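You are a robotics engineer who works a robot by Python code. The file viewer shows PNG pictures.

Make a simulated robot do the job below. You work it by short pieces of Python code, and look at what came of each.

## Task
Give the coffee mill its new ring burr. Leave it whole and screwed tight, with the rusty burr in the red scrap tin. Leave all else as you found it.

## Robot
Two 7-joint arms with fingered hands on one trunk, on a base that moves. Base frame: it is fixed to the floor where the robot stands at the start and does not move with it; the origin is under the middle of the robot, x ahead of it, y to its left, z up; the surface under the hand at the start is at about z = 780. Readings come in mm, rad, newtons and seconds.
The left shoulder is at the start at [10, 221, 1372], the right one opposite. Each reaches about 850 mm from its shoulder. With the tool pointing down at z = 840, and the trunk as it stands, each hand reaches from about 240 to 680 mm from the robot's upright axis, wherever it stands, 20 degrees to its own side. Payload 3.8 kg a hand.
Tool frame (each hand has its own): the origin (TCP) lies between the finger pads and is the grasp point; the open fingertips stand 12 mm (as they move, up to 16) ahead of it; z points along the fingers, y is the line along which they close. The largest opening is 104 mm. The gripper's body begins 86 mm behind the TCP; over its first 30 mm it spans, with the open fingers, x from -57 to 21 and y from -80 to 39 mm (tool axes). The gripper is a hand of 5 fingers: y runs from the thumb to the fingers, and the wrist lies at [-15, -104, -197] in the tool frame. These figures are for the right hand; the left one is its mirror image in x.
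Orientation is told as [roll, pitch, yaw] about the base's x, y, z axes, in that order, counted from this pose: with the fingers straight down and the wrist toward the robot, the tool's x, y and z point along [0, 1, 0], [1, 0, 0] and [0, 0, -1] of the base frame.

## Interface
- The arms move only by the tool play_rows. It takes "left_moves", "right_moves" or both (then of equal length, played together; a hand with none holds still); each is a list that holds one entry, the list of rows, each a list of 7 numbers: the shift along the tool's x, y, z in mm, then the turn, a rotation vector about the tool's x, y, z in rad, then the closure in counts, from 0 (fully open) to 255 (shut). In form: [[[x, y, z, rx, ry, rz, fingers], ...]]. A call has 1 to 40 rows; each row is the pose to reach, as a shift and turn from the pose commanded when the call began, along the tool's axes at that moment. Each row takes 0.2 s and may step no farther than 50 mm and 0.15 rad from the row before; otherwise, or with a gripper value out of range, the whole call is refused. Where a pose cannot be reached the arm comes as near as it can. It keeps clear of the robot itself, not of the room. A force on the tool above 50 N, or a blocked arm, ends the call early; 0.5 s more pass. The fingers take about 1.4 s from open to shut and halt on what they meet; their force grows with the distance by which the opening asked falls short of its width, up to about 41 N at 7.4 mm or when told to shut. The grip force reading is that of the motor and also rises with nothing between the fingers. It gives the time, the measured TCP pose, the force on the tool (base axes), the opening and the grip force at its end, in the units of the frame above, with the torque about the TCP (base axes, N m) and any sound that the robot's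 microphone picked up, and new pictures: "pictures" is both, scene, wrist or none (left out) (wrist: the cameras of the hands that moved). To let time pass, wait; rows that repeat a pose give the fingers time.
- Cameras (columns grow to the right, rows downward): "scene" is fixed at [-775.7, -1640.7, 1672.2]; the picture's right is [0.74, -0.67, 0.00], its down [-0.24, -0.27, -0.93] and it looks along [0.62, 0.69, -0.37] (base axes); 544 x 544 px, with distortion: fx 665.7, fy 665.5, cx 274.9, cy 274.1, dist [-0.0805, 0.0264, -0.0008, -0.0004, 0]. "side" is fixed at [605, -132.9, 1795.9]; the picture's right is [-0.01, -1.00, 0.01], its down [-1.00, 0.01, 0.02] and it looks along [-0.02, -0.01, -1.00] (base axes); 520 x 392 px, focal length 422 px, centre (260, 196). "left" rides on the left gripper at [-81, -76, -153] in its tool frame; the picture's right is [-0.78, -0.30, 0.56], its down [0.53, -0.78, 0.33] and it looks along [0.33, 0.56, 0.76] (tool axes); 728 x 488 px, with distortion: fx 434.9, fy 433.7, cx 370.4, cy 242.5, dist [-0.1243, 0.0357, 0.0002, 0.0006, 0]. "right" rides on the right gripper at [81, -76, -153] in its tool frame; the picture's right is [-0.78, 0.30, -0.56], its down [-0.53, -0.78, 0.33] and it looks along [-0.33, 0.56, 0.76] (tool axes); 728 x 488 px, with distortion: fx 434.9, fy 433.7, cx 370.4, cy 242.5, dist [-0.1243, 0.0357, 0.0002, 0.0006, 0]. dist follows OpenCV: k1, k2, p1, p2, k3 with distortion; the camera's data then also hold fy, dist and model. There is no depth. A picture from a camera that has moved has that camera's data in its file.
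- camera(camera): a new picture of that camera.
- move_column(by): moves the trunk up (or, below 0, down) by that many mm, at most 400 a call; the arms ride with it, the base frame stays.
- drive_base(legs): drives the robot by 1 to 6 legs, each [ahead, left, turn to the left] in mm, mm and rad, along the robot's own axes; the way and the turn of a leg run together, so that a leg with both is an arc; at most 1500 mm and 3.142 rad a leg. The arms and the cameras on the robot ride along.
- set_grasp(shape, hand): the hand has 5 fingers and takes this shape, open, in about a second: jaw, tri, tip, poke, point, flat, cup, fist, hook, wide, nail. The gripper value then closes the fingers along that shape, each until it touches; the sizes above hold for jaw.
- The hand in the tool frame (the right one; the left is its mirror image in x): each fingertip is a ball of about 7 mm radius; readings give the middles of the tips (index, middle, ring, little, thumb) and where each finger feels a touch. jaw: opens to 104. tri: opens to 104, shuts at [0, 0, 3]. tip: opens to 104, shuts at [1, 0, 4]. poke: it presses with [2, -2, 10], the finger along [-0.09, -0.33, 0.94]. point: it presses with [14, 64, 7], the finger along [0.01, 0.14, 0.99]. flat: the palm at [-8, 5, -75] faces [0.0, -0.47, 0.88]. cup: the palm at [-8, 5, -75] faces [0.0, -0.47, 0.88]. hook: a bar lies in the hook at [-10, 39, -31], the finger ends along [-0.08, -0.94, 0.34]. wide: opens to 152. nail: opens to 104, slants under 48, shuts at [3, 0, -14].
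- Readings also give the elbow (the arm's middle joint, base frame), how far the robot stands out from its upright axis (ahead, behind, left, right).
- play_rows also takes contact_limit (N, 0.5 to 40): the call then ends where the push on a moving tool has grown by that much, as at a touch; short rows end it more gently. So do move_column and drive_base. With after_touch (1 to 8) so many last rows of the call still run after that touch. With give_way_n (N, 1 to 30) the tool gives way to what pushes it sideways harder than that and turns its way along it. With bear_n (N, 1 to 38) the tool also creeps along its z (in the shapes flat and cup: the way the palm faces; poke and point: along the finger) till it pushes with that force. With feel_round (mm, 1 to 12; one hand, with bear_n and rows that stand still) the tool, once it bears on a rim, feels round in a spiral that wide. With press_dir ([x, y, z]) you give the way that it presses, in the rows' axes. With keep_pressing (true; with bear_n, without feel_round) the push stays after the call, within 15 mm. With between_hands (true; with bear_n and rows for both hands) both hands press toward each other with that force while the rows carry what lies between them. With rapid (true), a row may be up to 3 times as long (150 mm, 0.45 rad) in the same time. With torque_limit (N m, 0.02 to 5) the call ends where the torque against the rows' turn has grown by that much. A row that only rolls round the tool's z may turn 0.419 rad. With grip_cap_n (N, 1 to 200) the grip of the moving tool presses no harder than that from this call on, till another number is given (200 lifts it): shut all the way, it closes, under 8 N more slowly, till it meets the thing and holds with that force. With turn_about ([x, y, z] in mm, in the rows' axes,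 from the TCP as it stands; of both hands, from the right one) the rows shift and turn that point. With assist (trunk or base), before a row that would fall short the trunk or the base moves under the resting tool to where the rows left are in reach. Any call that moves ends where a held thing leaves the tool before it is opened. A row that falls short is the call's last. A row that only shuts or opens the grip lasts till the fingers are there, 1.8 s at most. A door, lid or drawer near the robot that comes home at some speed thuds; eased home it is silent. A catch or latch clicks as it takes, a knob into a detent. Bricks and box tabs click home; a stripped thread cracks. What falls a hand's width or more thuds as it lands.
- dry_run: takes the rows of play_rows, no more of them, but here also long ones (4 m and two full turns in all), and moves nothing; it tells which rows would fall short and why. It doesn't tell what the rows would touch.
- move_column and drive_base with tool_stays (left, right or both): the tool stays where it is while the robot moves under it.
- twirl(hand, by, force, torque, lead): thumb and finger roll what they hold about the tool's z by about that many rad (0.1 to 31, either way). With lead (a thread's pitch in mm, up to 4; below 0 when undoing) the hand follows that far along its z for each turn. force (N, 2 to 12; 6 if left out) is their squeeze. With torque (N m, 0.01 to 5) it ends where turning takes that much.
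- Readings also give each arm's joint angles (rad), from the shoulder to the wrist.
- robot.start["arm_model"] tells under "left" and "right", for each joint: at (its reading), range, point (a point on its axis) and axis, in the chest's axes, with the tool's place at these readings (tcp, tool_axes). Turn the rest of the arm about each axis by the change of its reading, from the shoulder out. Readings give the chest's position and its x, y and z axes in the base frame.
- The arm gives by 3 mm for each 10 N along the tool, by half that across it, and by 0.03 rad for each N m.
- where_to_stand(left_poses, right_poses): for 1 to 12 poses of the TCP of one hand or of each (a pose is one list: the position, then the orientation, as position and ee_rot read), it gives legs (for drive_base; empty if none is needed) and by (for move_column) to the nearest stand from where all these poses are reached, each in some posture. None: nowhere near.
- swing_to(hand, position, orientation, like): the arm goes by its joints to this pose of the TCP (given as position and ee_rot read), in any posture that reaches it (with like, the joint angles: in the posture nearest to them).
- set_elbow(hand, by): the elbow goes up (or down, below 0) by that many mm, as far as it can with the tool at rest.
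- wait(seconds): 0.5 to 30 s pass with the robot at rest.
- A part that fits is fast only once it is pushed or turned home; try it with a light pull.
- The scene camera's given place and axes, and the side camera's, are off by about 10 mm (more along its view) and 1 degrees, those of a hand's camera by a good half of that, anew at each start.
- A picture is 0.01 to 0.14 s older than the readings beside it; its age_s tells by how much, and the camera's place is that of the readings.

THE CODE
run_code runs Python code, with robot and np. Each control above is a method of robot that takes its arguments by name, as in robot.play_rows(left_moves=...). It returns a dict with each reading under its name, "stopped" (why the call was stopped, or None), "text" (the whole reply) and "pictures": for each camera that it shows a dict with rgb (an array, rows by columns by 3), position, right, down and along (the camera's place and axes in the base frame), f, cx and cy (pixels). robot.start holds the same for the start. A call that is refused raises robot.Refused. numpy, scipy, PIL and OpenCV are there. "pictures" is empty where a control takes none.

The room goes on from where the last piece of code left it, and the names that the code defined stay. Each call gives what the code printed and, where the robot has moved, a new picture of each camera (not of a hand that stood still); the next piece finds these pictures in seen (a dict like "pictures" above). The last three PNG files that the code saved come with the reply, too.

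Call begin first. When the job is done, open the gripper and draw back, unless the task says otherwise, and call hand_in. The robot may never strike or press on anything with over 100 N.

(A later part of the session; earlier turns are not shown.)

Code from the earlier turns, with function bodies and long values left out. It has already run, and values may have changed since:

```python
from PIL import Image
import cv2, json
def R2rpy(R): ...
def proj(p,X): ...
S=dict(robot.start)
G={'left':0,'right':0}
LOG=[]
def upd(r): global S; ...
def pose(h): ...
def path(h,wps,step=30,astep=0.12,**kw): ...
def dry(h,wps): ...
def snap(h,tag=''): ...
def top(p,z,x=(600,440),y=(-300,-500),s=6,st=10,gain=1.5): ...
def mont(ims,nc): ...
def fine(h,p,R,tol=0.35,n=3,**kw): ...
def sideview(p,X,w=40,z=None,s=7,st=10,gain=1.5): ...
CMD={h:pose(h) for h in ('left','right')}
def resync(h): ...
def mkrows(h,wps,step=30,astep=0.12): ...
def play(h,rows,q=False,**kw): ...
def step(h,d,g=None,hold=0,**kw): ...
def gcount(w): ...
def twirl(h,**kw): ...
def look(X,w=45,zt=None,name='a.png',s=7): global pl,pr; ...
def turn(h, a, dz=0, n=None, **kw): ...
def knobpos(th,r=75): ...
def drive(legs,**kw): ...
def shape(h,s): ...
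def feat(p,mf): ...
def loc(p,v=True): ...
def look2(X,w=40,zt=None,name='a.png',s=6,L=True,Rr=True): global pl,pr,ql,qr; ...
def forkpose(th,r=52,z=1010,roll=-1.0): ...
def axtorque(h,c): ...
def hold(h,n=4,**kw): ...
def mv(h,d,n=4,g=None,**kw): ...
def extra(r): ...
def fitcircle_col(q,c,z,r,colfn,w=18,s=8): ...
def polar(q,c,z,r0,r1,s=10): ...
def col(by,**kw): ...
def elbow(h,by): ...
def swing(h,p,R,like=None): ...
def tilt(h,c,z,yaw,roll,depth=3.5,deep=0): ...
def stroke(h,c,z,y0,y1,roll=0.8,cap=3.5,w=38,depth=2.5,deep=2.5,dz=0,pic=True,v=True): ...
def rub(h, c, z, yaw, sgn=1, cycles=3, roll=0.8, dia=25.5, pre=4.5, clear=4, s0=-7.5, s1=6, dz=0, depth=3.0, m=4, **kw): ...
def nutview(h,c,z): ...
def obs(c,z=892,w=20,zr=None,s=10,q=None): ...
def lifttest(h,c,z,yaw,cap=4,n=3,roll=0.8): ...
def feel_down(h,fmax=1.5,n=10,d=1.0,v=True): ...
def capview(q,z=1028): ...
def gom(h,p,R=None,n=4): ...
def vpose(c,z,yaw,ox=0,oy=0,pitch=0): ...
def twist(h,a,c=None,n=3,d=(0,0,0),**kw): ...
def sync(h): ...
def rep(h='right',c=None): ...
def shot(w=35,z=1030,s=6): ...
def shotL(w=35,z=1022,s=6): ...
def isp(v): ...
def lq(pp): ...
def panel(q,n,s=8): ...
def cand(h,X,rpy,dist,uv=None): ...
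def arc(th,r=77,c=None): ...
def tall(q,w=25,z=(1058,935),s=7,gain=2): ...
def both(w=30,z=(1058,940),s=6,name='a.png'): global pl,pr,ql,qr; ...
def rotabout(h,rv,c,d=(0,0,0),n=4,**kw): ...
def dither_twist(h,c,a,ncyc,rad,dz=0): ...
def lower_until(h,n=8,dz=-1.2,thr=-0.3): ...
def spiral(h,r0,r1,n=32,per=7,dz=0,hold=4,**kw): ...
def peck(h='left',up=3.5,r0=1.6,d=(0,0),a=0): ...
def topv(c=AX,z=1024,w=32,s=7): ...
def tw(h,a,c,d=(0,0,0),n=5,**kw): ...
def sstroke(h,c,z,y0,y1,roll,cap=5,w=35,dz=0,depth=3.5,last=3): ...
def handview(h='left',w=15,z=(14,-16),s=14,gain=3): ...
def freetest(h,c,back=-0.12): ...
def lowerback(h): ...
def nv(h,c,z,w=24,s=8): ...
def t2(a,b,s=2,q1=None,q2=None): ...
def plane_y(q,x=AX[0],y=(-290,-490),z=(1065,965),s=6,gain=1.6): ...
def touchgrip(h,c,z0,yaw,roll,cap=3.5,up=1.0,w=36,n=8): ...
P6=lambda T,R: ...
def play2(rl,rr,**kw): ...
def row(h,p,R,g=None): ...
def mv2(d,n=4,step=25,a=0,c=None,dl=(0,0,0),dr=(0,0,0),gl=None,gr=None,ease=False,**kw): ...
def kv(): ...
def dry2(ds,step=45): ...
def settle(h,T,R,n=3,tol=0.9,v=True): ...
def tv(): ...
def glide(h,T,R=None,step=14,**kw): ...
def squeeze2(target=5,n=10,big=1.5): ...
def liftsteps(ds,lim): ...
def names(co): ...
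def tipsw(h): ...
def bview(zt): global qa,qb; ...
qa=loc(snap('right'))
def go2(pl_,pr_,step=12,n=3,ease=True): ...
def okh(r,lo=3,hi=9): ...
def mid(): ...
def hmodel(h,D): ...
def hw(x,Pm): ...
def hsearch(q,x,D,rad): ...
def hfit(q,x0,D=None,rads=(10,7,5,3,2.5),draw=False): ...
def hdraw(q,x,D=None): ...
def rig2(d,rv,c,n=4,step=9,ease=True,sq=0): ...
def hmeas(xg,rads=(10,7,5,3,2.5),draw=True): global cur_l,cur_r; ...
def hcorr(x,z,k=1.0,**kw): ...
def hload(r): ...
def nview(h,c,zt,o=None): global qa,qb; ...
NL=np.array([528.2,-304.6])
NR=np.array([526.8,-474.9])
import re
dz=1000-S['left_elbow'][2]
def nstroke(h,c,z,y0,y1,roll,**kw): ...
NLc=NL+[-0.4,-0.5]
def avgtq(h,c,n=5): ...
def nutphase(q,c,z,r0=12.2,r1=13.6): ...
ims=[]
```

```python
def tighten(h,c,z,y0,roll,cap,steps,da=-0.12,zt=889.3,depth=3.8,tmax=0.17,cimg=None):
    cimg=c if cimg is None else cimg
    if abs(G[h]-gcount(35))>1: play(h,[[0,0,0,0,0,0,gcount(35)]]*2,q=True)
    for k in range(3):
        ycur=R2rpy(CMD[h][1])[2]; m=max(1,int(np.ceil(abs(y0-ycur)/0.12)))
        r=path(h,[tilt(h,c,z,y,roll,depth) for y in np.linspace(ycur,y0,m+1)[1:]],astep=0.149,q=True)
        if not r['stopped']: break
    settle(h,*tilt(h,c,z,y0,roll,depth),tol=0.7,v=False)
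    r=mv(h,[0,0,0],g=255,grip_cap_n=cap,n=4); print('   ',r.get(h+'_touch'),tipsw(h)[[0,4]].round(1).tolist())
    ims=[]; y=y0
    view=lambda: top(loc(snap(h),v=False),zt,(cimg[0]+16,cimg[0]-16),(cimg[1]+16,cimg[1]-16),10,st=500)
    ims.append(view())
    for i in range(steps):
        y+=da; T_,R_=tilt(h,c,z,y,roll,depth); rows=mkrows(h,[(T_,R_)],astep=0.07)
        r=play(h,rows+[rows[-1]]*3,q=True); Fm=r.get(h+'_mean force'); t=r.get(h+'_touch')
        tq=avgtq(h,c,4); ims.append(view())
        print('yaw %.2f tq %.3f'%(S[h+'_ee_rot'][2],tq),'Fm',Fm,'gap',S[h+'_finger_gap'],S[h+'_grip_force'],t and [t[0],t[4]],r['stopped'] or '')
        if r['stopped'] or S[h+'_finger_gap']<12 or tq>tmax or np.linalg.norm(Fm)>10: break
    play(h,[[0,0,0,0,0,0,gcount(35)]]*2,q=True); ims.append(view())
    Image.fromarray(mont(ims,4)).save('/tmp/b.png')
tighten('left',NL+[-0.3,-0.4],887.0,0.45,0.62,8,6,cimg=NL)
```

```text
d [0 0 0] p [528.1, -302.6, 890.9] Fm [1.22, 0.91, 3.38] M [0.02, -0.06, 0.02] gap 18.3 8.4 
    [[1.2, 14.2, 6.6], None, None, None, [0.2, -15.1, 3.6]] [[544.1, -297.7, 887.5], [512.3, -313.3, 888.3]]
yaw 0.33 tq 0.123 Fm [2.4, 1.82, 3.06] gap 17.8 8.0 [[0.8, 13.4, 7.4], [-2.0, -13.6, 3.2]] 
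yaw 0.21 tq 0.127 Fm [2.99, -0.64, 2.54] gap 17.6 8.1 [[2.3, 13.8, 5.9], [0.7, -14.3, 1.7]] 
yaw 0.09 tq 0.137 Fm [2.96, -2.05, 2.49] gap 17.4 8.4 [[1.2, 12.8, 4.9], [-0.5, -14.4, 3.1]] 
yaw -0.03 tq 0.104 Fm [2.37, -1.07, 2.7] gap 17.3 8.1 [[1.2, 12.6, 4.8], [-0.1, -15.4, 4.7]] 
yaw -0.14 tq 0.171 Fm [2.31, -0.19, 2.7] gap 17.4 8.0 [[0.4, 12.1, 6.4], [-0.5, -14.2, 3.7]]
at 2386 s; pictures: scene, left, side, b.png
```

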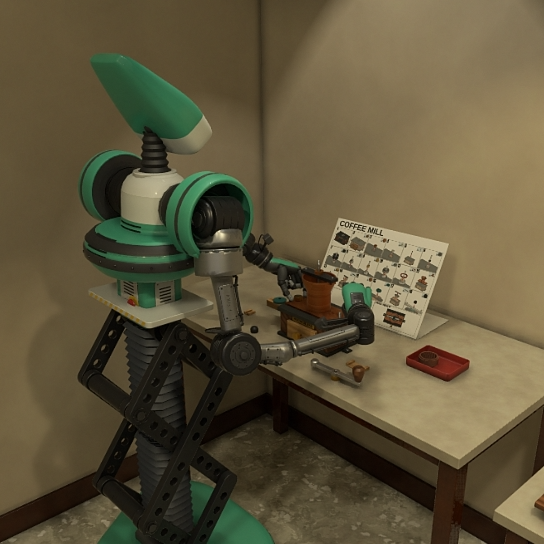

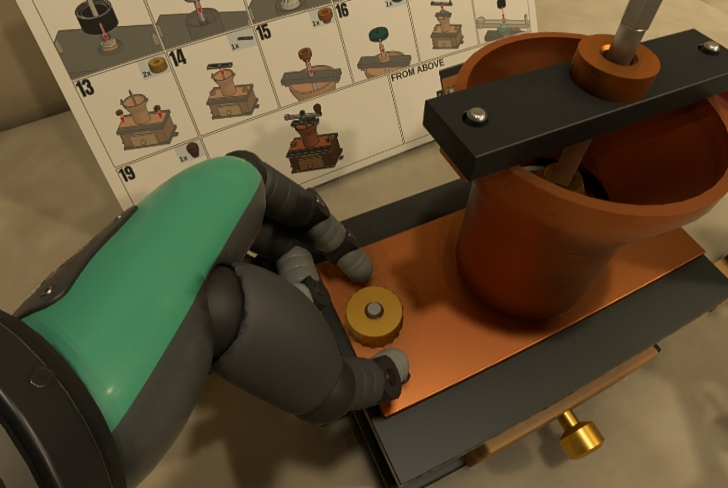

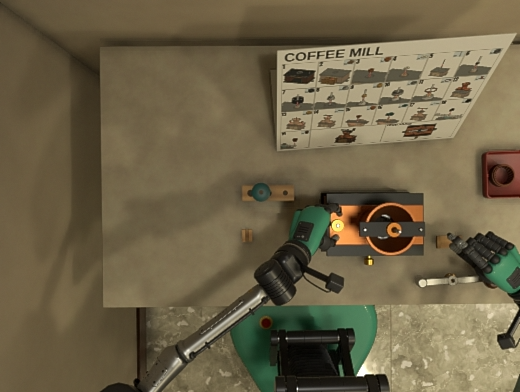

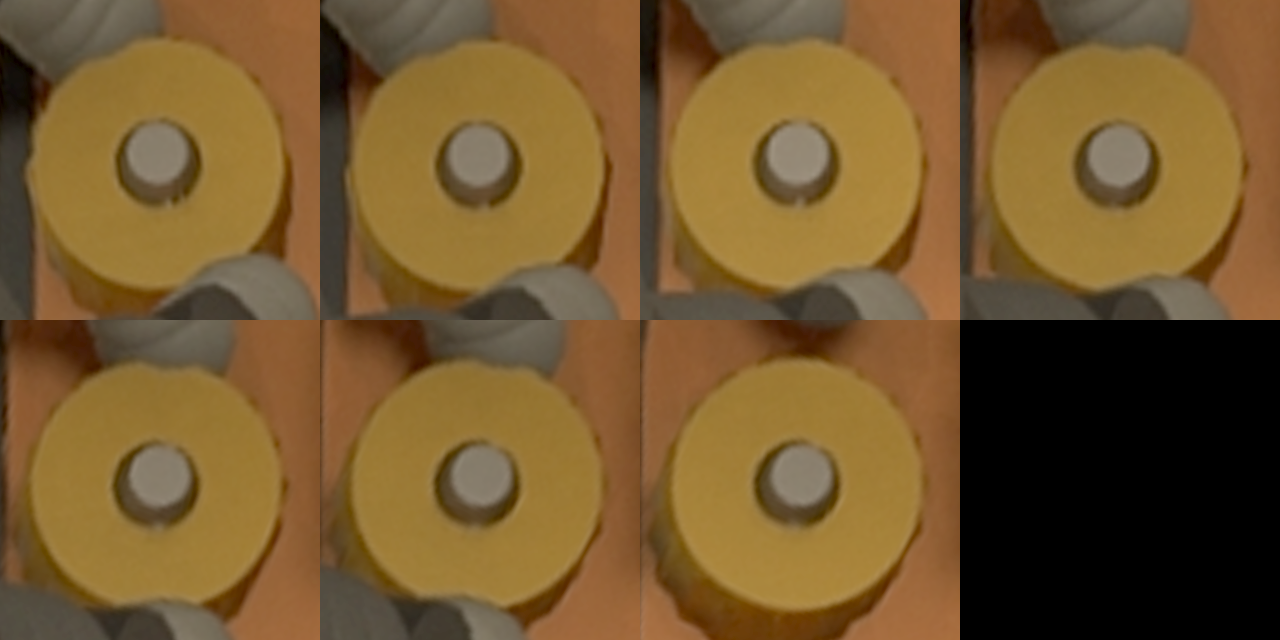

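```python
mv('left',[0,0,1.5],n=2)
tighten('left',NL+[0.1,-0.4],887.9,0.35,0.62,10,4,cimg=NL,tmax=0.16)
```

```text
d [0.  0.  1.5] p [528.6, -304.1, 891.4] Fm None M [0.0, 0.03, -0.01] gap 35.9 0.0 
  d [0 0 0] p [527.2, -302.4, 890.3] Fm [-0.49, -0.27, 0.83] M [-0.02, -0.02, 0.01] gap 22.9 4.3 
    [[-0.1, 13.1, 3.7], None, None, None, [-0.4, -13.0, 3.7]] [[545.8, -299.0, 887.9], [510.2, -311.6, 888.5]]
yaw 0.23 tq 0.017 Fm [-0.46, -1.12, 0.51] gap 22.1 9.8 [[1.5, 13.6, 2.8], [0.3, -13.5, 2.0]] 
yaw 0.11 tq 0.087 Fm [0.51, -2.81, 0.05] gap 22.2 10.0 [[0.6, 13.1, 3.1], [-1.2, -13.8, 2.6]] 
yaw -0.01 tq 0.081 Fm [-0.81, -1.05, 0.04] gap 22.2 10.1 [[-0.5, 13.0, 2.5], [-0.6, -13.2, 2.5]] 
yaw -0.13 tq 0.100 Fm [-1.22, -0.82, -1.02] gap 22.1 10.2 [[0.5, 12.4, 2.5], [-0.4, -13.3, 2.9]]
at 2404 s; pictures: scene, left, side, b.png
```

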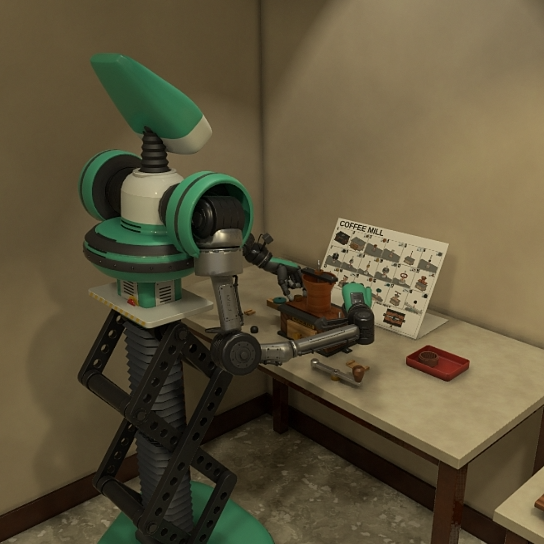

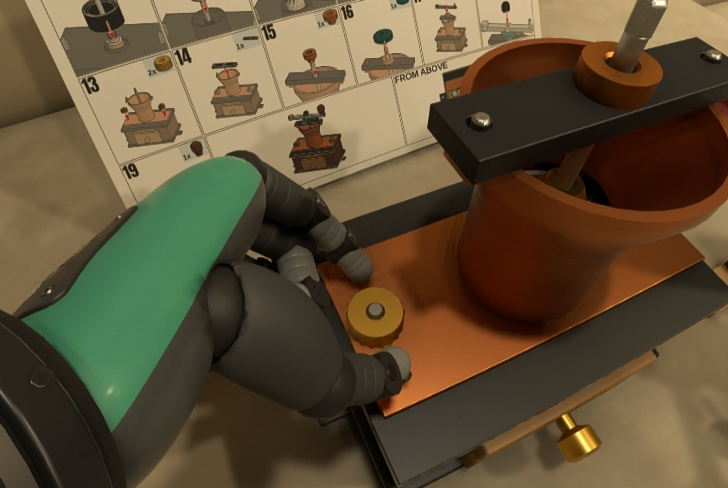

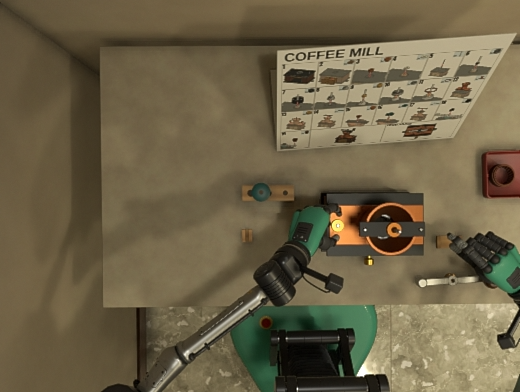

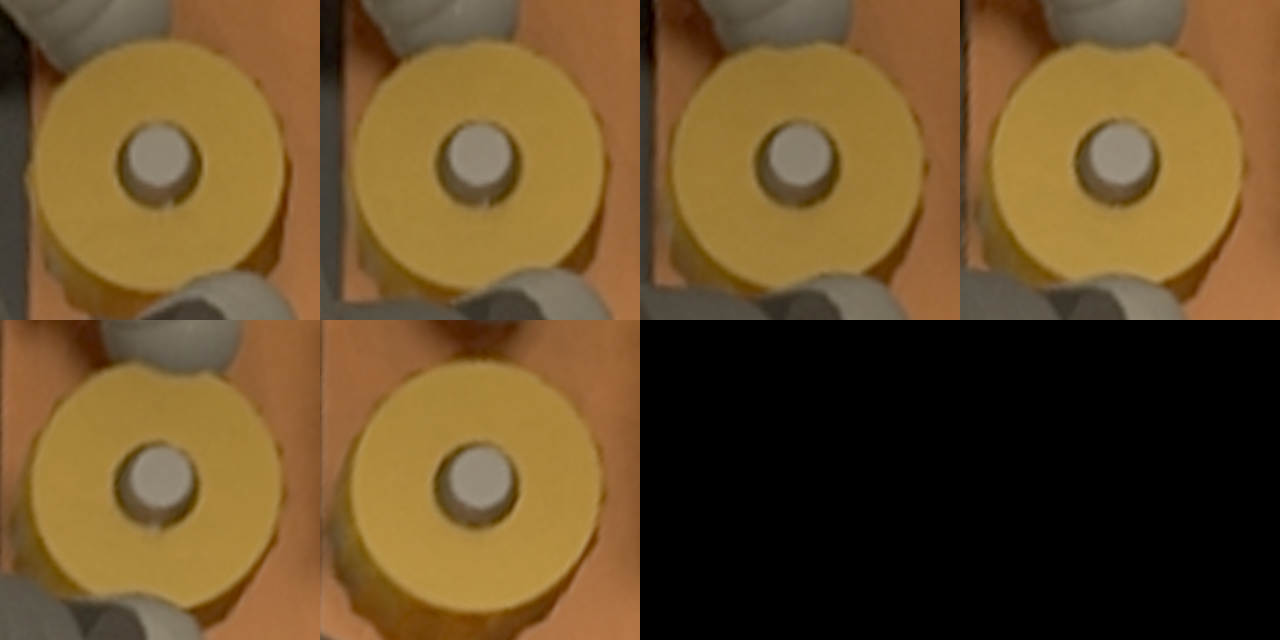

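```python
tighten('left',NL+[0.0,-0.5],887.3,0.4,0.62,17,5,cimg=NL,tmax=0.17,da=-0.1)
```

```text
d [0 0 0] p [528.1, -303.3, 890.7] Fm [-0.57, -0.32, 0.08] M [0.0, -0.01, 0.02] gap 22.5 7.7 
    [[-0.4, 13.0, 4.4], None, None, None, [-0.8, -13.1, 2.3]] [[545.5, -298.2, 888.0], [511.8, -311.8, 888.2]]
yaw 0.30 tq 0.086 Fm [0.1, 0.05, 0.03] gap 22.1 17.2 [[-1.1, 13.0, 4.0], [-0.6, -12.7, 2.5]] 
yaw 0.20 tq 0.121 Fm [0.49, 0.36, 0.33] gap 22.0 16.9 [[-1.0, 13.0, 3.7], [-1.5, -13.2, 2.5]] 
yaw 0.10 tq 0.147 Fm [0.42, 0.59, -0.27] gap 21.4 17.9 [[-0.1, 14.3, 4.0], [0.5, -13.0, 2.1]] 
yaw -0.00 tq 0.170 Fm [1.25, 0.47, 0.15] gap 21.4 16.7 [[-2.0, 13.1, 5.0], [-0.1, -13.2, 1.8]]
at 2421 s; pictures: scene, left, side, b.png
```

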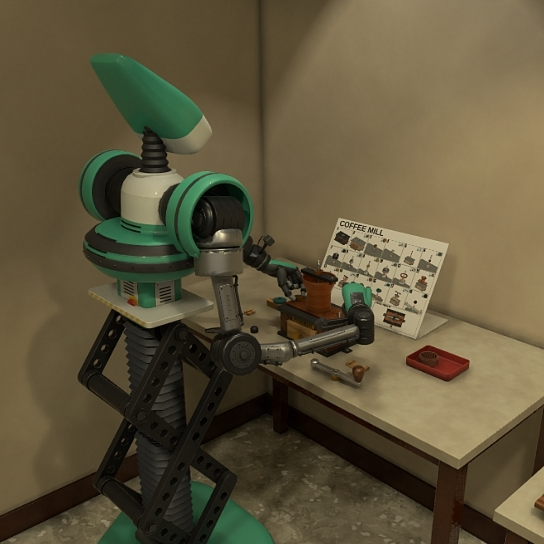

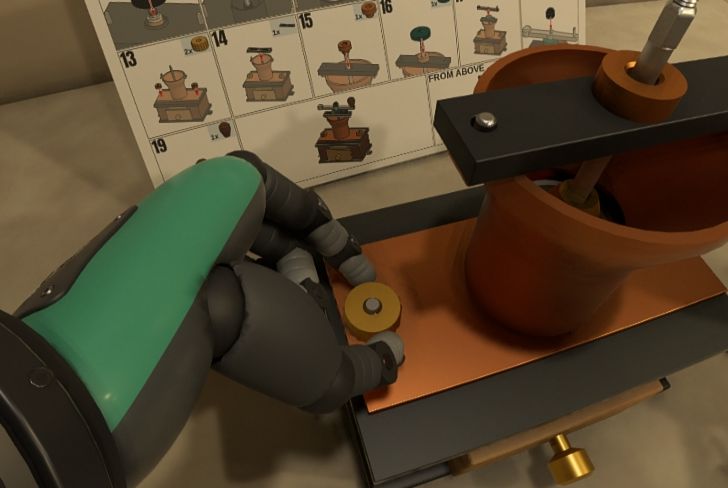

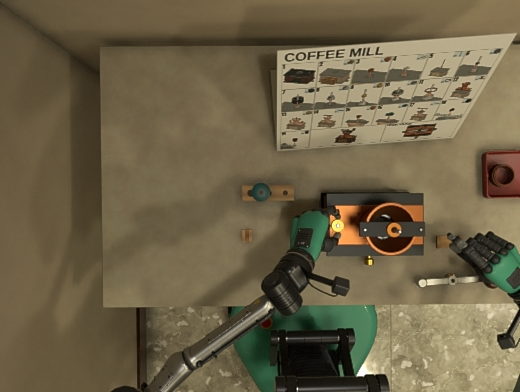

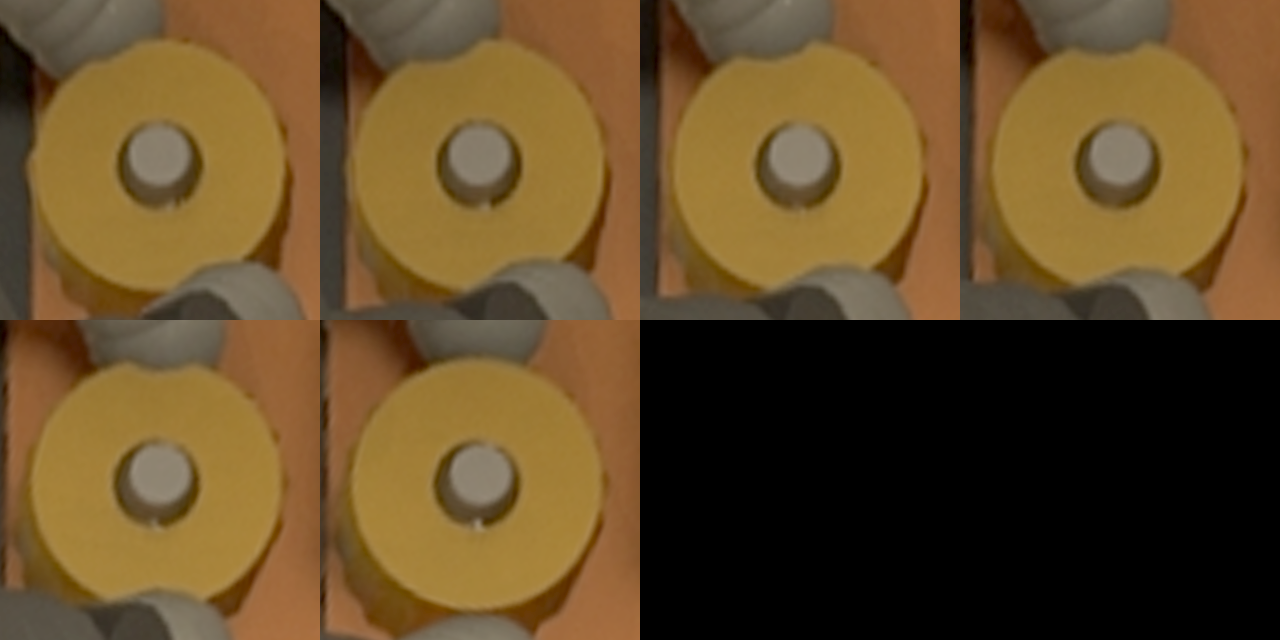

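```python
import ast
def lg(s,k):
    m=re.search('^'+re.escape(k)+r': (.*)',s,re.M)
    return ast.literal_eval(m[1]) if m else None
def scan(h,c,zr,t1,nmax=14):
    n=0
    for s in LOG:
        if not isinstance(s,str) or h+'_position' not in s: continue
        p_=np.array(lg(s,h+'_position')); t=lg(s,'time_s')
        if t<t1 and np.linalg.norm(p_[:2]-c)<8 and zr[0]<p_[2]<zr[1] and lg(s,h+'_grip_force')>2:
            F=lg(s,h+'_mean force') or lg(s,h+'_ft_force'); M=lg(s,h+'_moment'); rr=(p_[:2]-c)/1000
            print(t,'z',p_[2],'yaw',lg(s,h+'_ee_rot')[2],'gf',lg(s,h+'_grip_force'),'gap',lg(s,h+'_finger_gap'),'tz %.3f'%(M[2]+rr[0]*F[1]-rr[1]*F[0]),F); n+=1
            if n>=nmax: break
print('left nut'); scan('left',NL,(880,900),1700)
print('right nut'); scan('right',NR,(880,900),1700)
print('cap'); scan('left',np.array([527,-389.]),(1018,1040),1700,24); scan('right',np.array([527,-389.]),(1018,1040),1700,10)
```

```text
left nut
1096.4 z 888.9 yaw -0.298 gf 3.1 gap 24.0 tz -0.000 [0.03, -0.07, 0.55]
1097.7 z 889.1 yaw -0.22 gf 2.9 gap 24.0 tz -0.041 [0.3, -0.67, 1.12]
1099.1 z 889.2 yaw -0.139 gf 2.4 gap 23.3 tz -0.110 [0.07, 0.27, 0.51]
1100.6 z 888.9 yaw -0.058 gf 2.5 gap 22.9 tz -0.029 [-0.07, 1.02, 0.7]
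1101.9 z 889.3 yaw 0.019 gf 3.2 gap 20.6 tz -0.010 [0.21, 1.12, 0.17]
1103.2 z 888.4 yaw 0.103 gf 2.8 gap 20.8 tz -0.022 [0.26, 1.03, 0.39]
1104.7 z 889.0 yaw 0.179 gf 3.0 gap 19.4 tz -0.009 [-0.31, 0.27, 0.01]
1107.6 z 888.4 yaw -0.304 gf 4.1 gap 37.3 tz 0.001 [-0.5, 0.1, 2.3]
1108.3 z 888.3 yaw -0.301 gf 4.4 gap 29.8 tz 0.011 [-0.59, 0.58, 1.57]
1110.6 z 889.0 yaw 0.814 gf 3.7 gap 22.6 tz -0.029 [-1.96, 1.18, 1.45]
1117.4 z 888.7 yaw 0.819 gf 3.4 gap 16.1 tz -0.035 [2.07, -0.43, 1.28]
1122.7 z 889.3 yaw -0.294 gf 3.6 gap 24.1 tz 0.002 [-0.62, 0.38, 2.08]
1125.6 z 888.6 yaw 0.819 gf 3.7 gap 22.9 tz -0.030 [-0.69, 0.36, 2.19]
1142.3 z 889.5 yaw -0.297 gf 4.2 gap 20.1 tz -0.026 [-0.73, 0.36, 2.9]
right nut
223.3 z 888.6 yaw -0.458 gf 3.1 gap 20.7 tz -0.049 [0.09, -0.64, 5.85]
259.1 z 890.1 yaw -0.502 gf 3.2 gap 22.0 tz -0.040 [0.06, 0.08, 0.15]
260.0 z 890.7 yaw -0.398 gf 3.2 gap 21.7 tz -0.010 [-0.34, -0.23, 0.83]
260.7 z 890.5 yaw -0.298 gf 3.6 gap 21.7 tz -0.012 [-1.27, -0.34, 1.38]
261.7 z 890.1 yaw -0.2 gf 3.6 gap 22.2 tz 0.020 [-1.17, -1.52, 0.97]
262.6 z 890.0 yaw -0.098 gf 3.3 gap 22.2 tz -0.002 [-1.04, -0.4, 0.54]
263.7 z 891.0 yaw -0.007 gf 3.0 gap 19.5 tz -0.001 [-0.72, -0.67, 0.36]
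264.8 z 888.8 yaw 0.101 gf 2.9 gap 17.9 tz 0.039 [-0.45, -1.39, 1.18]
266.1 z 888.8 yaw 0.201 gf 3.4 gap 17.8 tz -0.012 [-0.56, -1.94, 1.16]
267.0 z 890.2 yaw 0.301 gf 3.3 gap 17.7 tz -0.012 [-0.52, -2.16, 1.26]
272.3 z 890.2 yaw -0.499 gf 3.2 gap 23.1 tz 0.030 [-0.1, 0.25, 1.58]
274.6 z 888.4 yaw 0.298 gf 3.1 gap 18.8 tz 0.019 [-0.27, -1.69, 1.89]
276.3 z 889.1 yaw 0.298 gf 3.6 gap 41.8 tz 0.029 [-0.04, -0.6, 1.94]
278.4 z 889.4 yaw 0.167 gf 3.3 gap 18.0 tz 0.001 [0.29, 0.02, 2.61]
cap
755.4 z 1023.6 yaw -2.141 gf 3.0 gap 17.7 tz -0.030 [0.23, -0.15, 0.82]
757.0 z 1023.6 yaw -2.141 gf 6.2 gap 15.5 tz 0.040 [0.68, -0.43, 4.14]
761.5 z 1025.6 yaw -2.141 gf 9.4 gap 4.7 tz -0.099 [0.36, 1.66, 5.65]
762.1 z 1025.4 yaw -2.039 gf 8.9 gap 4.9 tz 0.136 [0.37, 1.04, 7.09]
763.0 z 1025.6 yaw -1.94 gf 8.9 gap 4.7 tz 0.007 [0.9, 1.28, 6.27]
764.1 z 1026.2 yaw -1.841 gf 8.8 gap 4.7 tz 0.021 [1.08, 1.26, 6.37]
765.0 z 1026.3 yaw -1.743 gf 9.0 gap 4.5 tz 0.013 [1.67, 1.3, 6.25]
766.0 z 1027.1 yaw -1.641 gf 9.1 gap 4.9 tz 0.101 [0.57, 1.6, 5.86]
766.9 z 1025.8 yaw -1.539 gf 9.1 gap 4.5 tz 0.060 [1.08, 1.68, 5.74]
769.0 z 1026.7 yaw -1.442 gf 9.5 gap 4.4 tz 0.031 [0.51, 1.69, 6.76]
769.9 z 1026.7 yaw -1.442 gf 9.1 gap 4.4 tz 0.027 [0.27, 1.14, 7.13]
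771.6 z 1028.2 yaw -1.442 gf 9.2 gap 4.5 tz 0.037 [0.1, 1.6, 7.8]
775.1 z 1025.1 yaw -1.44 gf 9.4 gap 4.7 tz -0.156 [1.5, 0.8, 3.7]
778.3 z 1025.4 yaw -1.442 gf 8.8 gap 4.6 tz 0.033 [-0.8, 3.4, 8.6]
781.2 z 1025.5 yaw -1.443 gf 9.2 gap 5.0 tz 0.028 [0.69, 2.77, 6.13]
782.4 z 1025.9 yaw -1.443 gf 8.7 gap 4.7 tz 0.027 [0.52, 2.51, 3.14]
821.4 z 1038.3 yaw -1.604 gf 3.5 gap 18.9 tz 0.001 [-0.07, -0.6, -1.81]
822.3 z 1037.4 yaw -1.604 gf 3.9 gap 18.9 tz -0.010 [0.06, -0.73, -2.49]
823.2 z 1035.3 yaw -1.604 gf 3.2 gap 18.9 tz -0.049 [0.26, -0.49, -2.25]
824.1 z 1035.6 yaw -1.604 gf 3.4 gap 18.9 tz -0.020 [-0.2, -0.27, -1.84]
825.0 z 1034.2 yaw -1.604 gf 3.8 gap 18.9 tz 0.011 [0.24, -0.6, -0.1]
825.9 z 1033.9 yaw -1.494 gf 3.3 gap 18.1 tz 0.002 [0.79, -0.25, 0.91]
826.8 z 1033.9 yaw -1.378 gf 3.3 gap 17.7 tz -0.017 [0.9, -0.56, 2.01]
827.7 z 1034.0 yaw -1.27 gf 3.8 gap 16.8 tz -0.028 [0.76, 0.15, 1.49]
109.4 z 1028.4 yaw 0.998 gf 5.6 gap 15.0 tz -0.028 [0.96, -0.07, 0.53]
128.1 z 1026.4 yaw 1.047 gf 12.2 gap 15.1 tz -0.050 [0.48, 0.06, -0.13]
128.9 z 1026.9 yaw 0.933 gf 14.3 gap 12.0 tz -0.032 [1.5, -3.2, 3.2]
129.8 z 1031.8 yaw 0.809 gf 15.1 gap 7.2 tz -0.119 [17.9, -9.3, 6.6]
130.7 z 1032.0 yaw 0.688 gf 15.1 gap 0.0 tz -0.016 [12.4, -7.4, 6.1]
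199.7 z 1028.9 yaw -0.102 gf 7.9 gap 21.5 tz 0.010 [0.2, 0.06, 0.21]
201.2 z 1027.6 yaw -0.003 gf 8.5 gap 15.8 tz -0.019 [0.3, -1.4, 3.1]
202.2 z 1026.8 yaw -0.003 gf 7.7 gap 15.7 tz -0.010 [0.21, -0.44, 1.08]
202.9 z 1026.3 yaw 0.096 gf 8.4 gap 16.0 tz -0.020 [-0.1, 0.6, 1.3]
203.6 z 1026.4 yaw 0.196 gf 7.8 gap 16.0 tz -0.039 [0.6, -0.8, 1.5]
at 2421 s; pictures: none, as the robot has not moved
```

```python
play('left',[[0,0,0,0,0,0,gcount(42)]]*2,q=True)
r=mv('left',[0,3,12],n=2)
glide('left',[530,-260,935],step=10)
TP=np.array([599.3,-144.]); Tl,Rl=tilt('left',TP,804.5,0,0.65)
glide('left',[590,-145,920],Rl,step=14)
play('left',[[0,0,0,0,0,0,gcount(58)]]*2,q=True)
glide('left',Tl+[0,3,28],Rl,step=12); print(S['left_joint angles'])
qb=loc(snap('left'))
Image.fromarray(np.hstack([top(qb,812,(630,570),(-114,-174),12,st=5),top(qb,809,(630,570),(-114,-174),12,st=5)])).save('/tmp/a.png')
```

```text
d [ 0  3 12] p [527.4, -301.2, 902.6] Fm None M [-0.02, -0.01, -0.02] gap 41.7 0.0 
  p [530.2, -259.9, 934.7] Fm [-0.15, -0.22, -0.02] gap 41.3 
  p [591.2, -145.5, 920.7] Fm [-0.55, 0.17, -0.03] gap 41.3 
  p [599.3, -137.6, 834.9] Fm [0.17, -0.29, 0.16] gap 58.5 
[0.719, 0.824, -1.115, 1.382, 1.4, -0.384, 0.464]
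left n 606 E [-0.62 -0.41  0.89] rot [-1.26  1.82 -0.8 ] tcp [ 599.92 -137.19  834.01]
at 2431 s; pictures: scene, left, side, a.png
```

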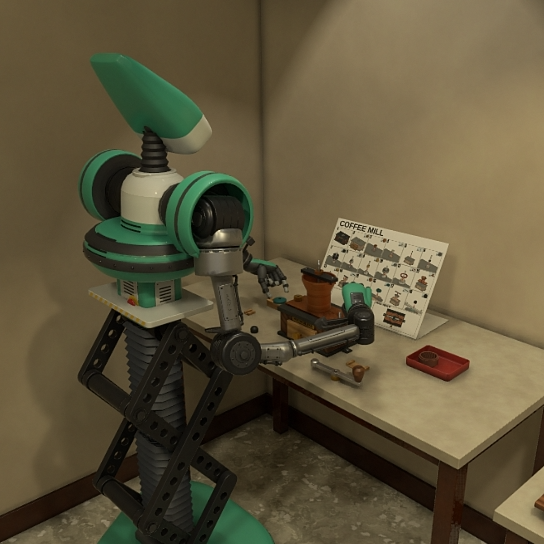

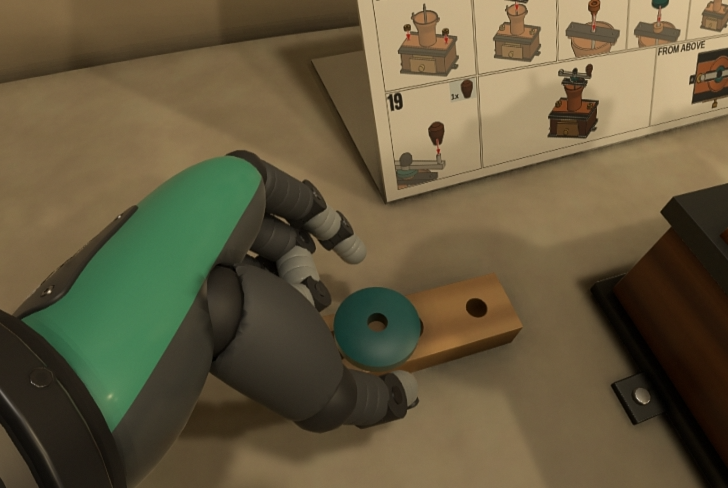

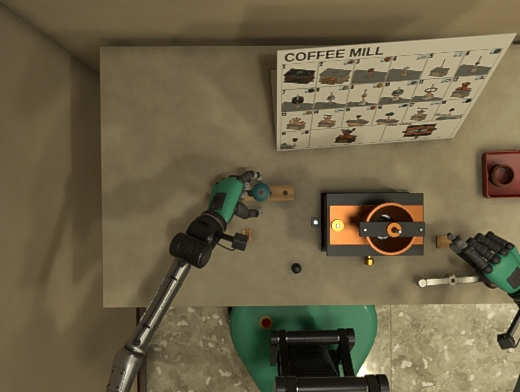

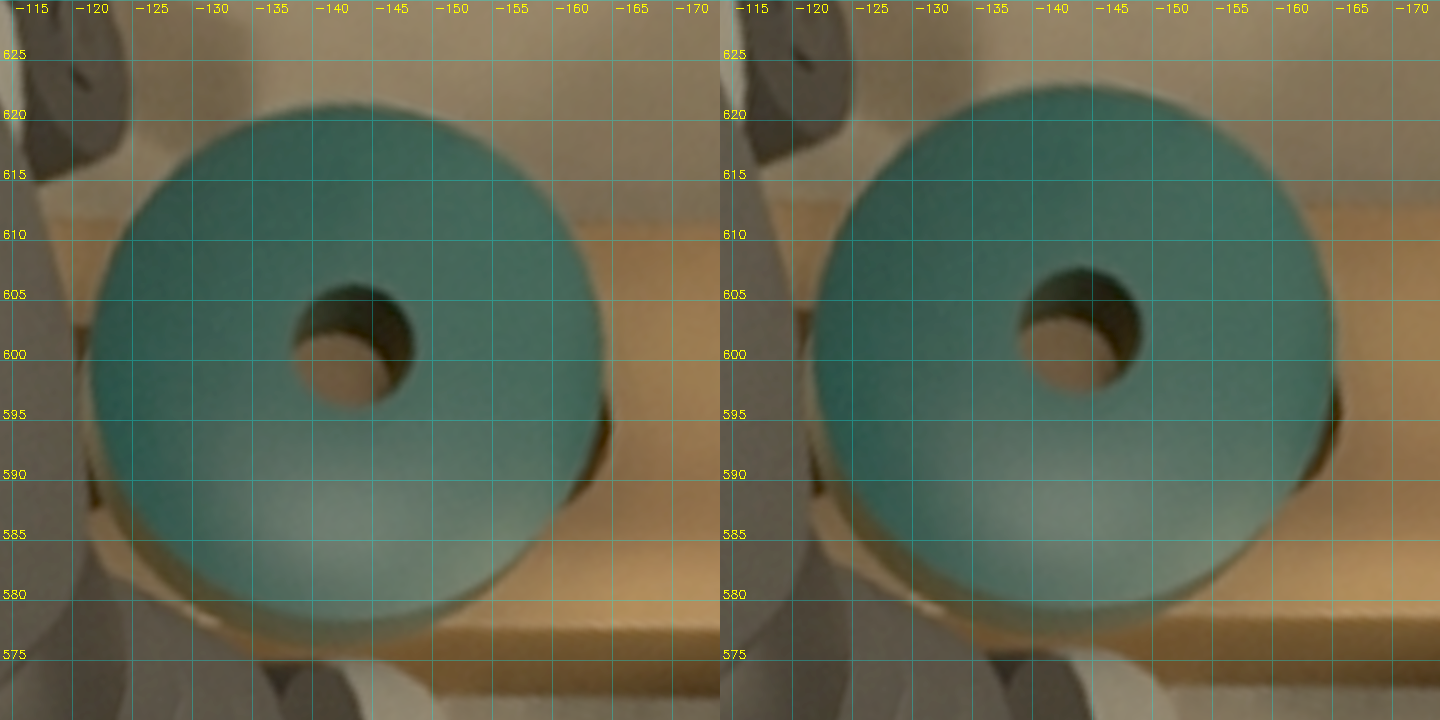

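```python
TP=np.array([600.7,-143.9]); Tl,Rl=tilt('left',TP,804.8,0,0.65)
glide('left',Tl+[0,0,5],Rl,step=6); settle('left',Tl,Rl,tol=0.7)
r=mv('left',[0,0,0],g=gcount(50)); print(tipsw('left')[[0,4]].round(1))
r=mv('left',[0,0,0],g=255,grip_cap_n=3.5,n=6); print(r.get('left_touch')); print(tipsw('left')[[0,4]].round(1))
TE_UP=pose('left')[0].copy()
if S['left_finger_gap']>35 and np.linalg.norm(r['left_mean force'])<2.5:
    for d in (2,4,8):
        r=mv('left',[0,0,d])
print(r.get('left_touch'))
qb=loc(snap('left'))
Image.fromarray(top(qb,812+S['left_position'][2]-TE_UP[2],(630,570),(-114,-174),12,st=5)).save('/tmp/a.png')
```

```text
p [599.9, -142.8, 813.2] Fm [-0.21, -0.32, 0.42] gap 58.5 
t=2434.5 left p=[600.1, -142.4, 808.3] rot=[-0.644, -0.001, 0.0] F=[0.0, 1.3, 1.2] M=[-0.01, -0.01, 0.0] gap=58.5 gf=0.2 stop=None
  d [0 0 0] p [600.0, -142.3, 808.3] Fm [0.17, 0.14, 0.11] M [-0.03, 0.02, 0.02] gap 49.8 0.0 
[[ 631.8 -145.1  805.7]
 [ 567.3 -143.7  806.4]]
  d [0 0 0] p [600.0, -142.3, 808.3] Fm [0.1, -0.29, 0.07] M [0.01, 0.01, 0.0] gap 39.1 3.6 
[[0.7, 21.3, 2.6], None, None, None, [0.5, -21.4, 2.6]]
[[ 626.6 -144.4  805.2]
 [ 572.1 -143.9  805.8]]
  d [0 0 2] p [600.2, -141.8, 809.4] Fm [0.02, -0.45, -0.1] M [-0.01, 0.01, 0.0] gap 39.4 3.2 
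  d [0 0 4] p [599.4, -141.5, 815.6] Fm [0.24, -0.01, -0.29] M [0.03, 0.01, 0.0] gap 39.4 3.8 
  d [0 0 8] p [601.5, -141.1, 822.6] Fm [0.02, 0.13, -0.25] M [-0.02, -0.01, 0.0] gap 39.4 3.0 
[[1.1, 20.9, 3.0], None, None, None, [0.5, -21.0, 2.8]]
left n 527 E [-0.7  -0.11  1.24] rot [ 0.88  1.38 -0.84] tcp [ 602.2  -140.99  821.36]
at 2440 s; pictures: scene, left, side, a.png
```

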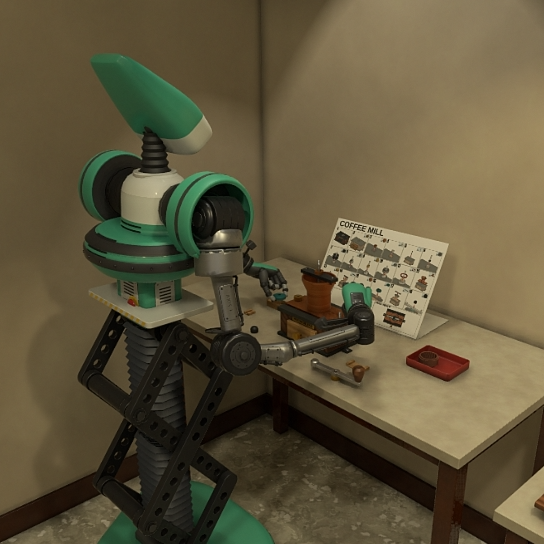

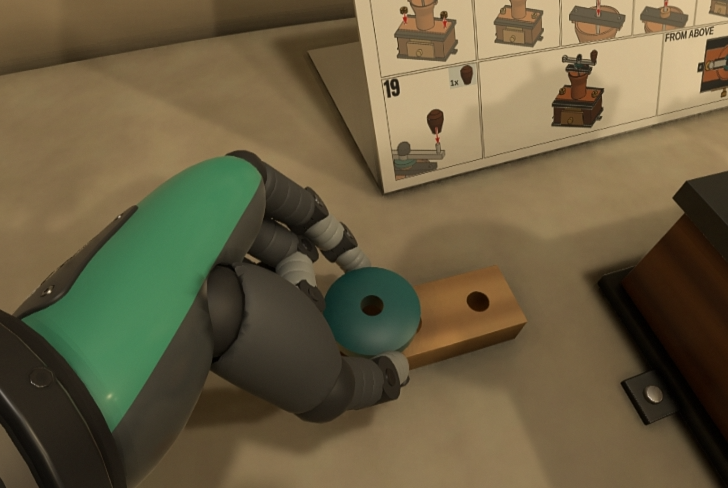

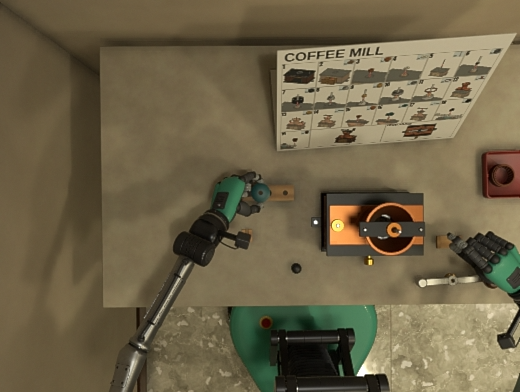

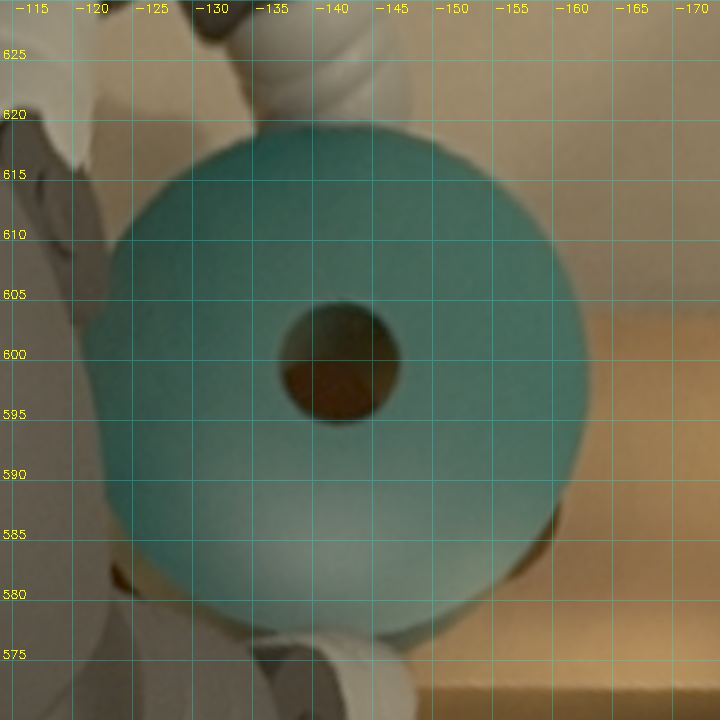

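```python
Rl=CMD['left'][1]
glide('left',[590,-150,930],step=10)
XT=[527.5,-389.5,1015]
Tr,Rr=cand('right',XT,[0,-0.95,0.85],255)
dry('right',[(Tr+[-15,-20,0],Rr),(Tr,Rr)]); dry('left',[([540,-280,1052],Rl),([527.5,-387.5,1052],Rl),([527.5,-387.5,1001],Rl)])
glide('right',Tr+[-15,-20,0],Rr,step=14); glide('right',Tr,Rr,step=10)
glide('left',[540,-280,1052],Rl,step=14); print(S['left_joint angles'])
glide('left',[528,-388,1052],Rl,step=10); print(S['left_joint angles'])
settle('left',np.array([528,-388,1041.]),Rl)
def tview(zt,z=(1055,985),w=30):
    global qa,qb
    qa=loc(snap('right')); qb=loc(snap('left'))
    Image.fromarray(np.hstack([top(qb,zt,(557.5,497.5),(-359.5,-419.5),12,st=5),sideview(qa,XT,w,z=z,s=720/(z[0]-z[1]),st=5)[:720]])).save('/tmp/a.png')
tview(S['left_position'][2]+3.5,z=(1050,990))
```

```text
p [590.8, -149.6, 929.5] Fm [-0.09, 0.18, 0.06] gap 39.4 
right [0, -0.95, 0.85] TCP [ 530. -500. 1037.] cam [ 358. -573. 1064.] az -47 el 11
every row is in reach
right fingertips at the last pose, as now bent (base frame): [[545.0, -482.0, 1061.0], [510.0, -535.0, 1061.0], [516.0, -552.0, 1063.0], [521.0, -565.0, 1066.0], [518.0, -512.0, 1007.0]]
every row is in reach
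left fingertips at the last pose, as now bent (base frame): [[554.0, -390.0, 998.0], [523.0, -347.0, 1039.0], [521.0, -330.0, 1035.0], [520.0, -318.0, 1033.0], [500.0, -388.0, 999.0]]
  p [514.1, -519.6, 1037.4] Fm [0.01, -0.45, 0.4] gap 51.3 
  p [529.7, -500.3, 1036.2] Fm [0.15, -0.02, -0.04] gap 51.3 
  p [539.8, -279.4, 1051.6] Fm [0.69, -0.18, -0.59] gap 40.0 
[0.935, 0.812, -1.019, 2.033, 0.826, -0.972, 1.347]
  p [527.4, -388.4, 1053.7] Fm [0.45, 0.03, -0.31] gap 38.2 
[0.986, 0.483, -1.114, 1.932, 0.607, -1.122, 1.51]
t=2454.4 left p=[526.2, -388.3, 1040.4] rot=[-0.644, -0.001, 0.0] F=[0.0, 0.2, -1.0] M=[0.0, 0.01, -0.03] gap=38.2 gf=3.8 stop=None
right n 2489 E [ 0.05  0.06 -0.19] rot [-0.28  1.18 -1.08] tcp [ 529.55 -500.36 1036.29]
left n 2988 E [-0.86 -0.25 -0.33] rot [-0.08  0.29 -1.29] tcp [ 527.06 -388.05 1040.73]
at 2454 s; pictures: scene, right, left, side, a.png
```

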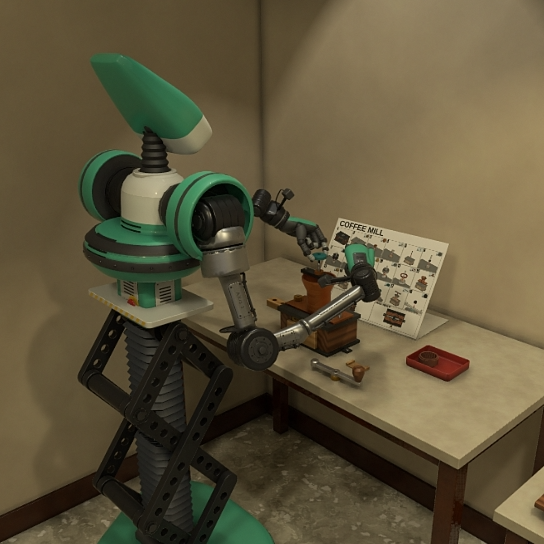

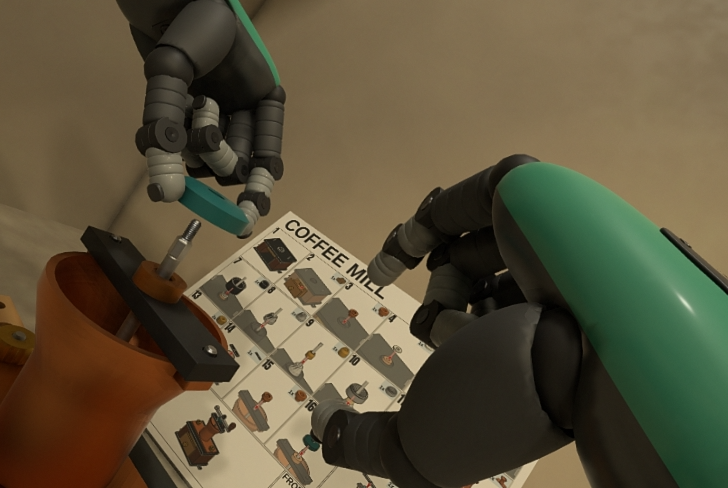

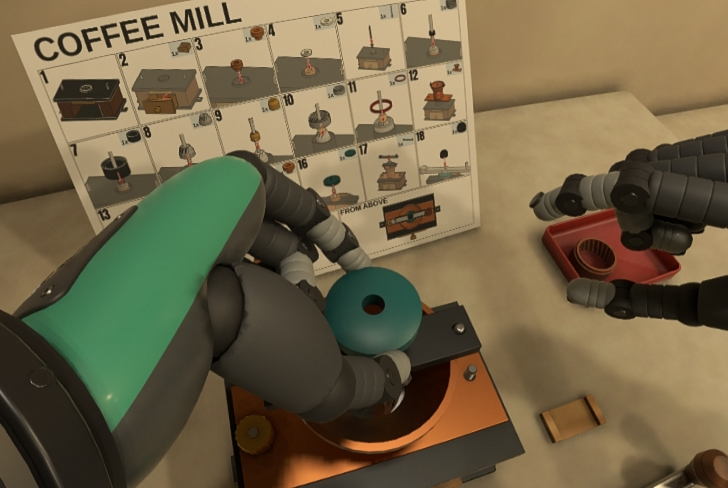

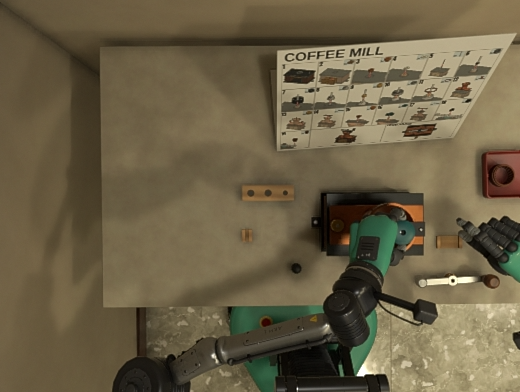

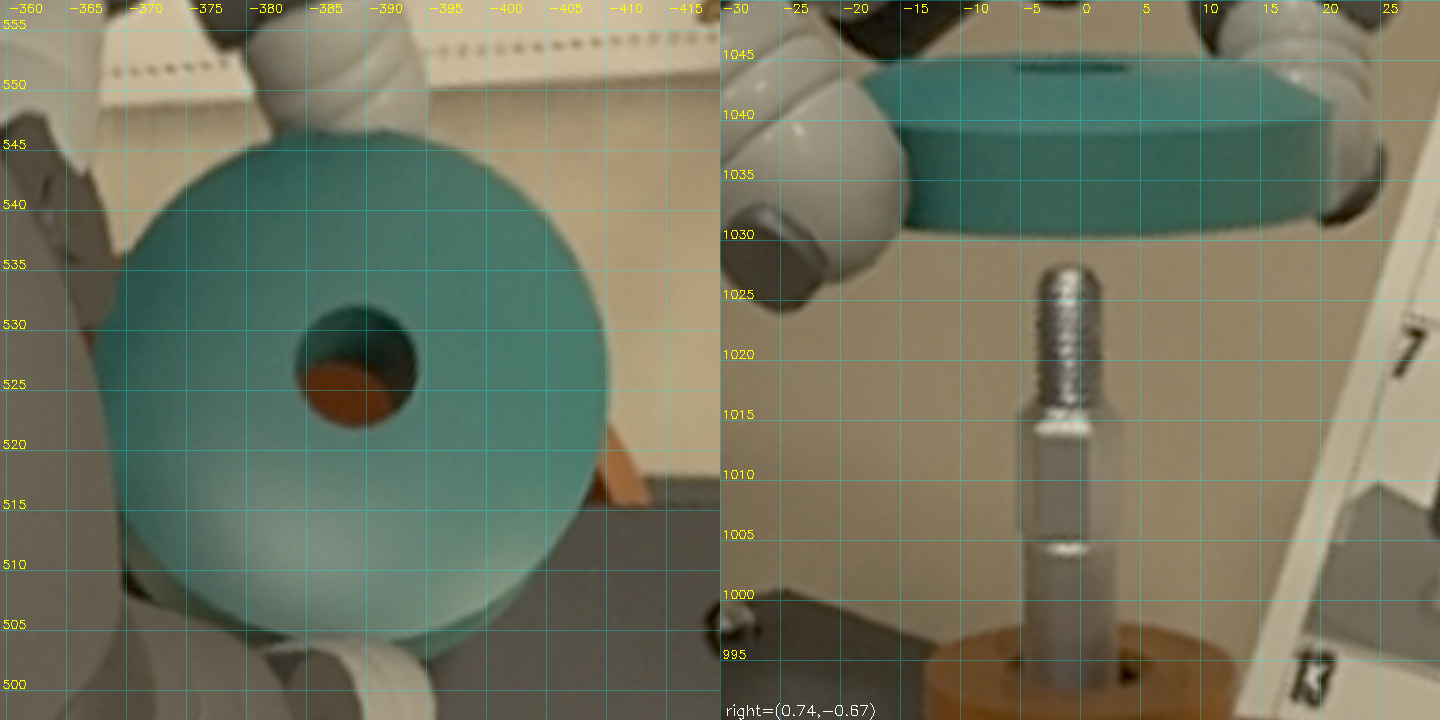

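```python
CMD['left']=(pose('left')[0]*0.5+CMD['left'][0]*0.5,CMD['left'][1])
r=mv('left',[0,0.2,-6]); r=mv('left',[0,0,-8])
tview(S['left_position'][2]+3.5,z=(1050,990))
```

```text
d [ 0.   0.2 -6. ] p [525.9, -387.6, 1034.1] Fm [0.08, 0.22, -0.16] M [0.0, 0.01, 0.0] gap 38.2 3.7 
  d [ 0  0 -8] p [528.4, -386.9, 1027.7] Fm [-0.06, 0.28, -0.23] M [-0.02, -0.02, -0.03] gap 38.2 3.0 
right n 2425 E [ 0.12 -0.03 -0.1 ] rot [-0.34  1.12 -1.15] tcp [ 529.38 -500.27 1036.3 ]
left n 2880 E [-0.75 -0.58 -0.18] rot [ 0.42  1.24 -1.42] tcp [ 529.15 -386.32 1027.88]
at 2456 s; pictures: scene, left, side, a.png
```

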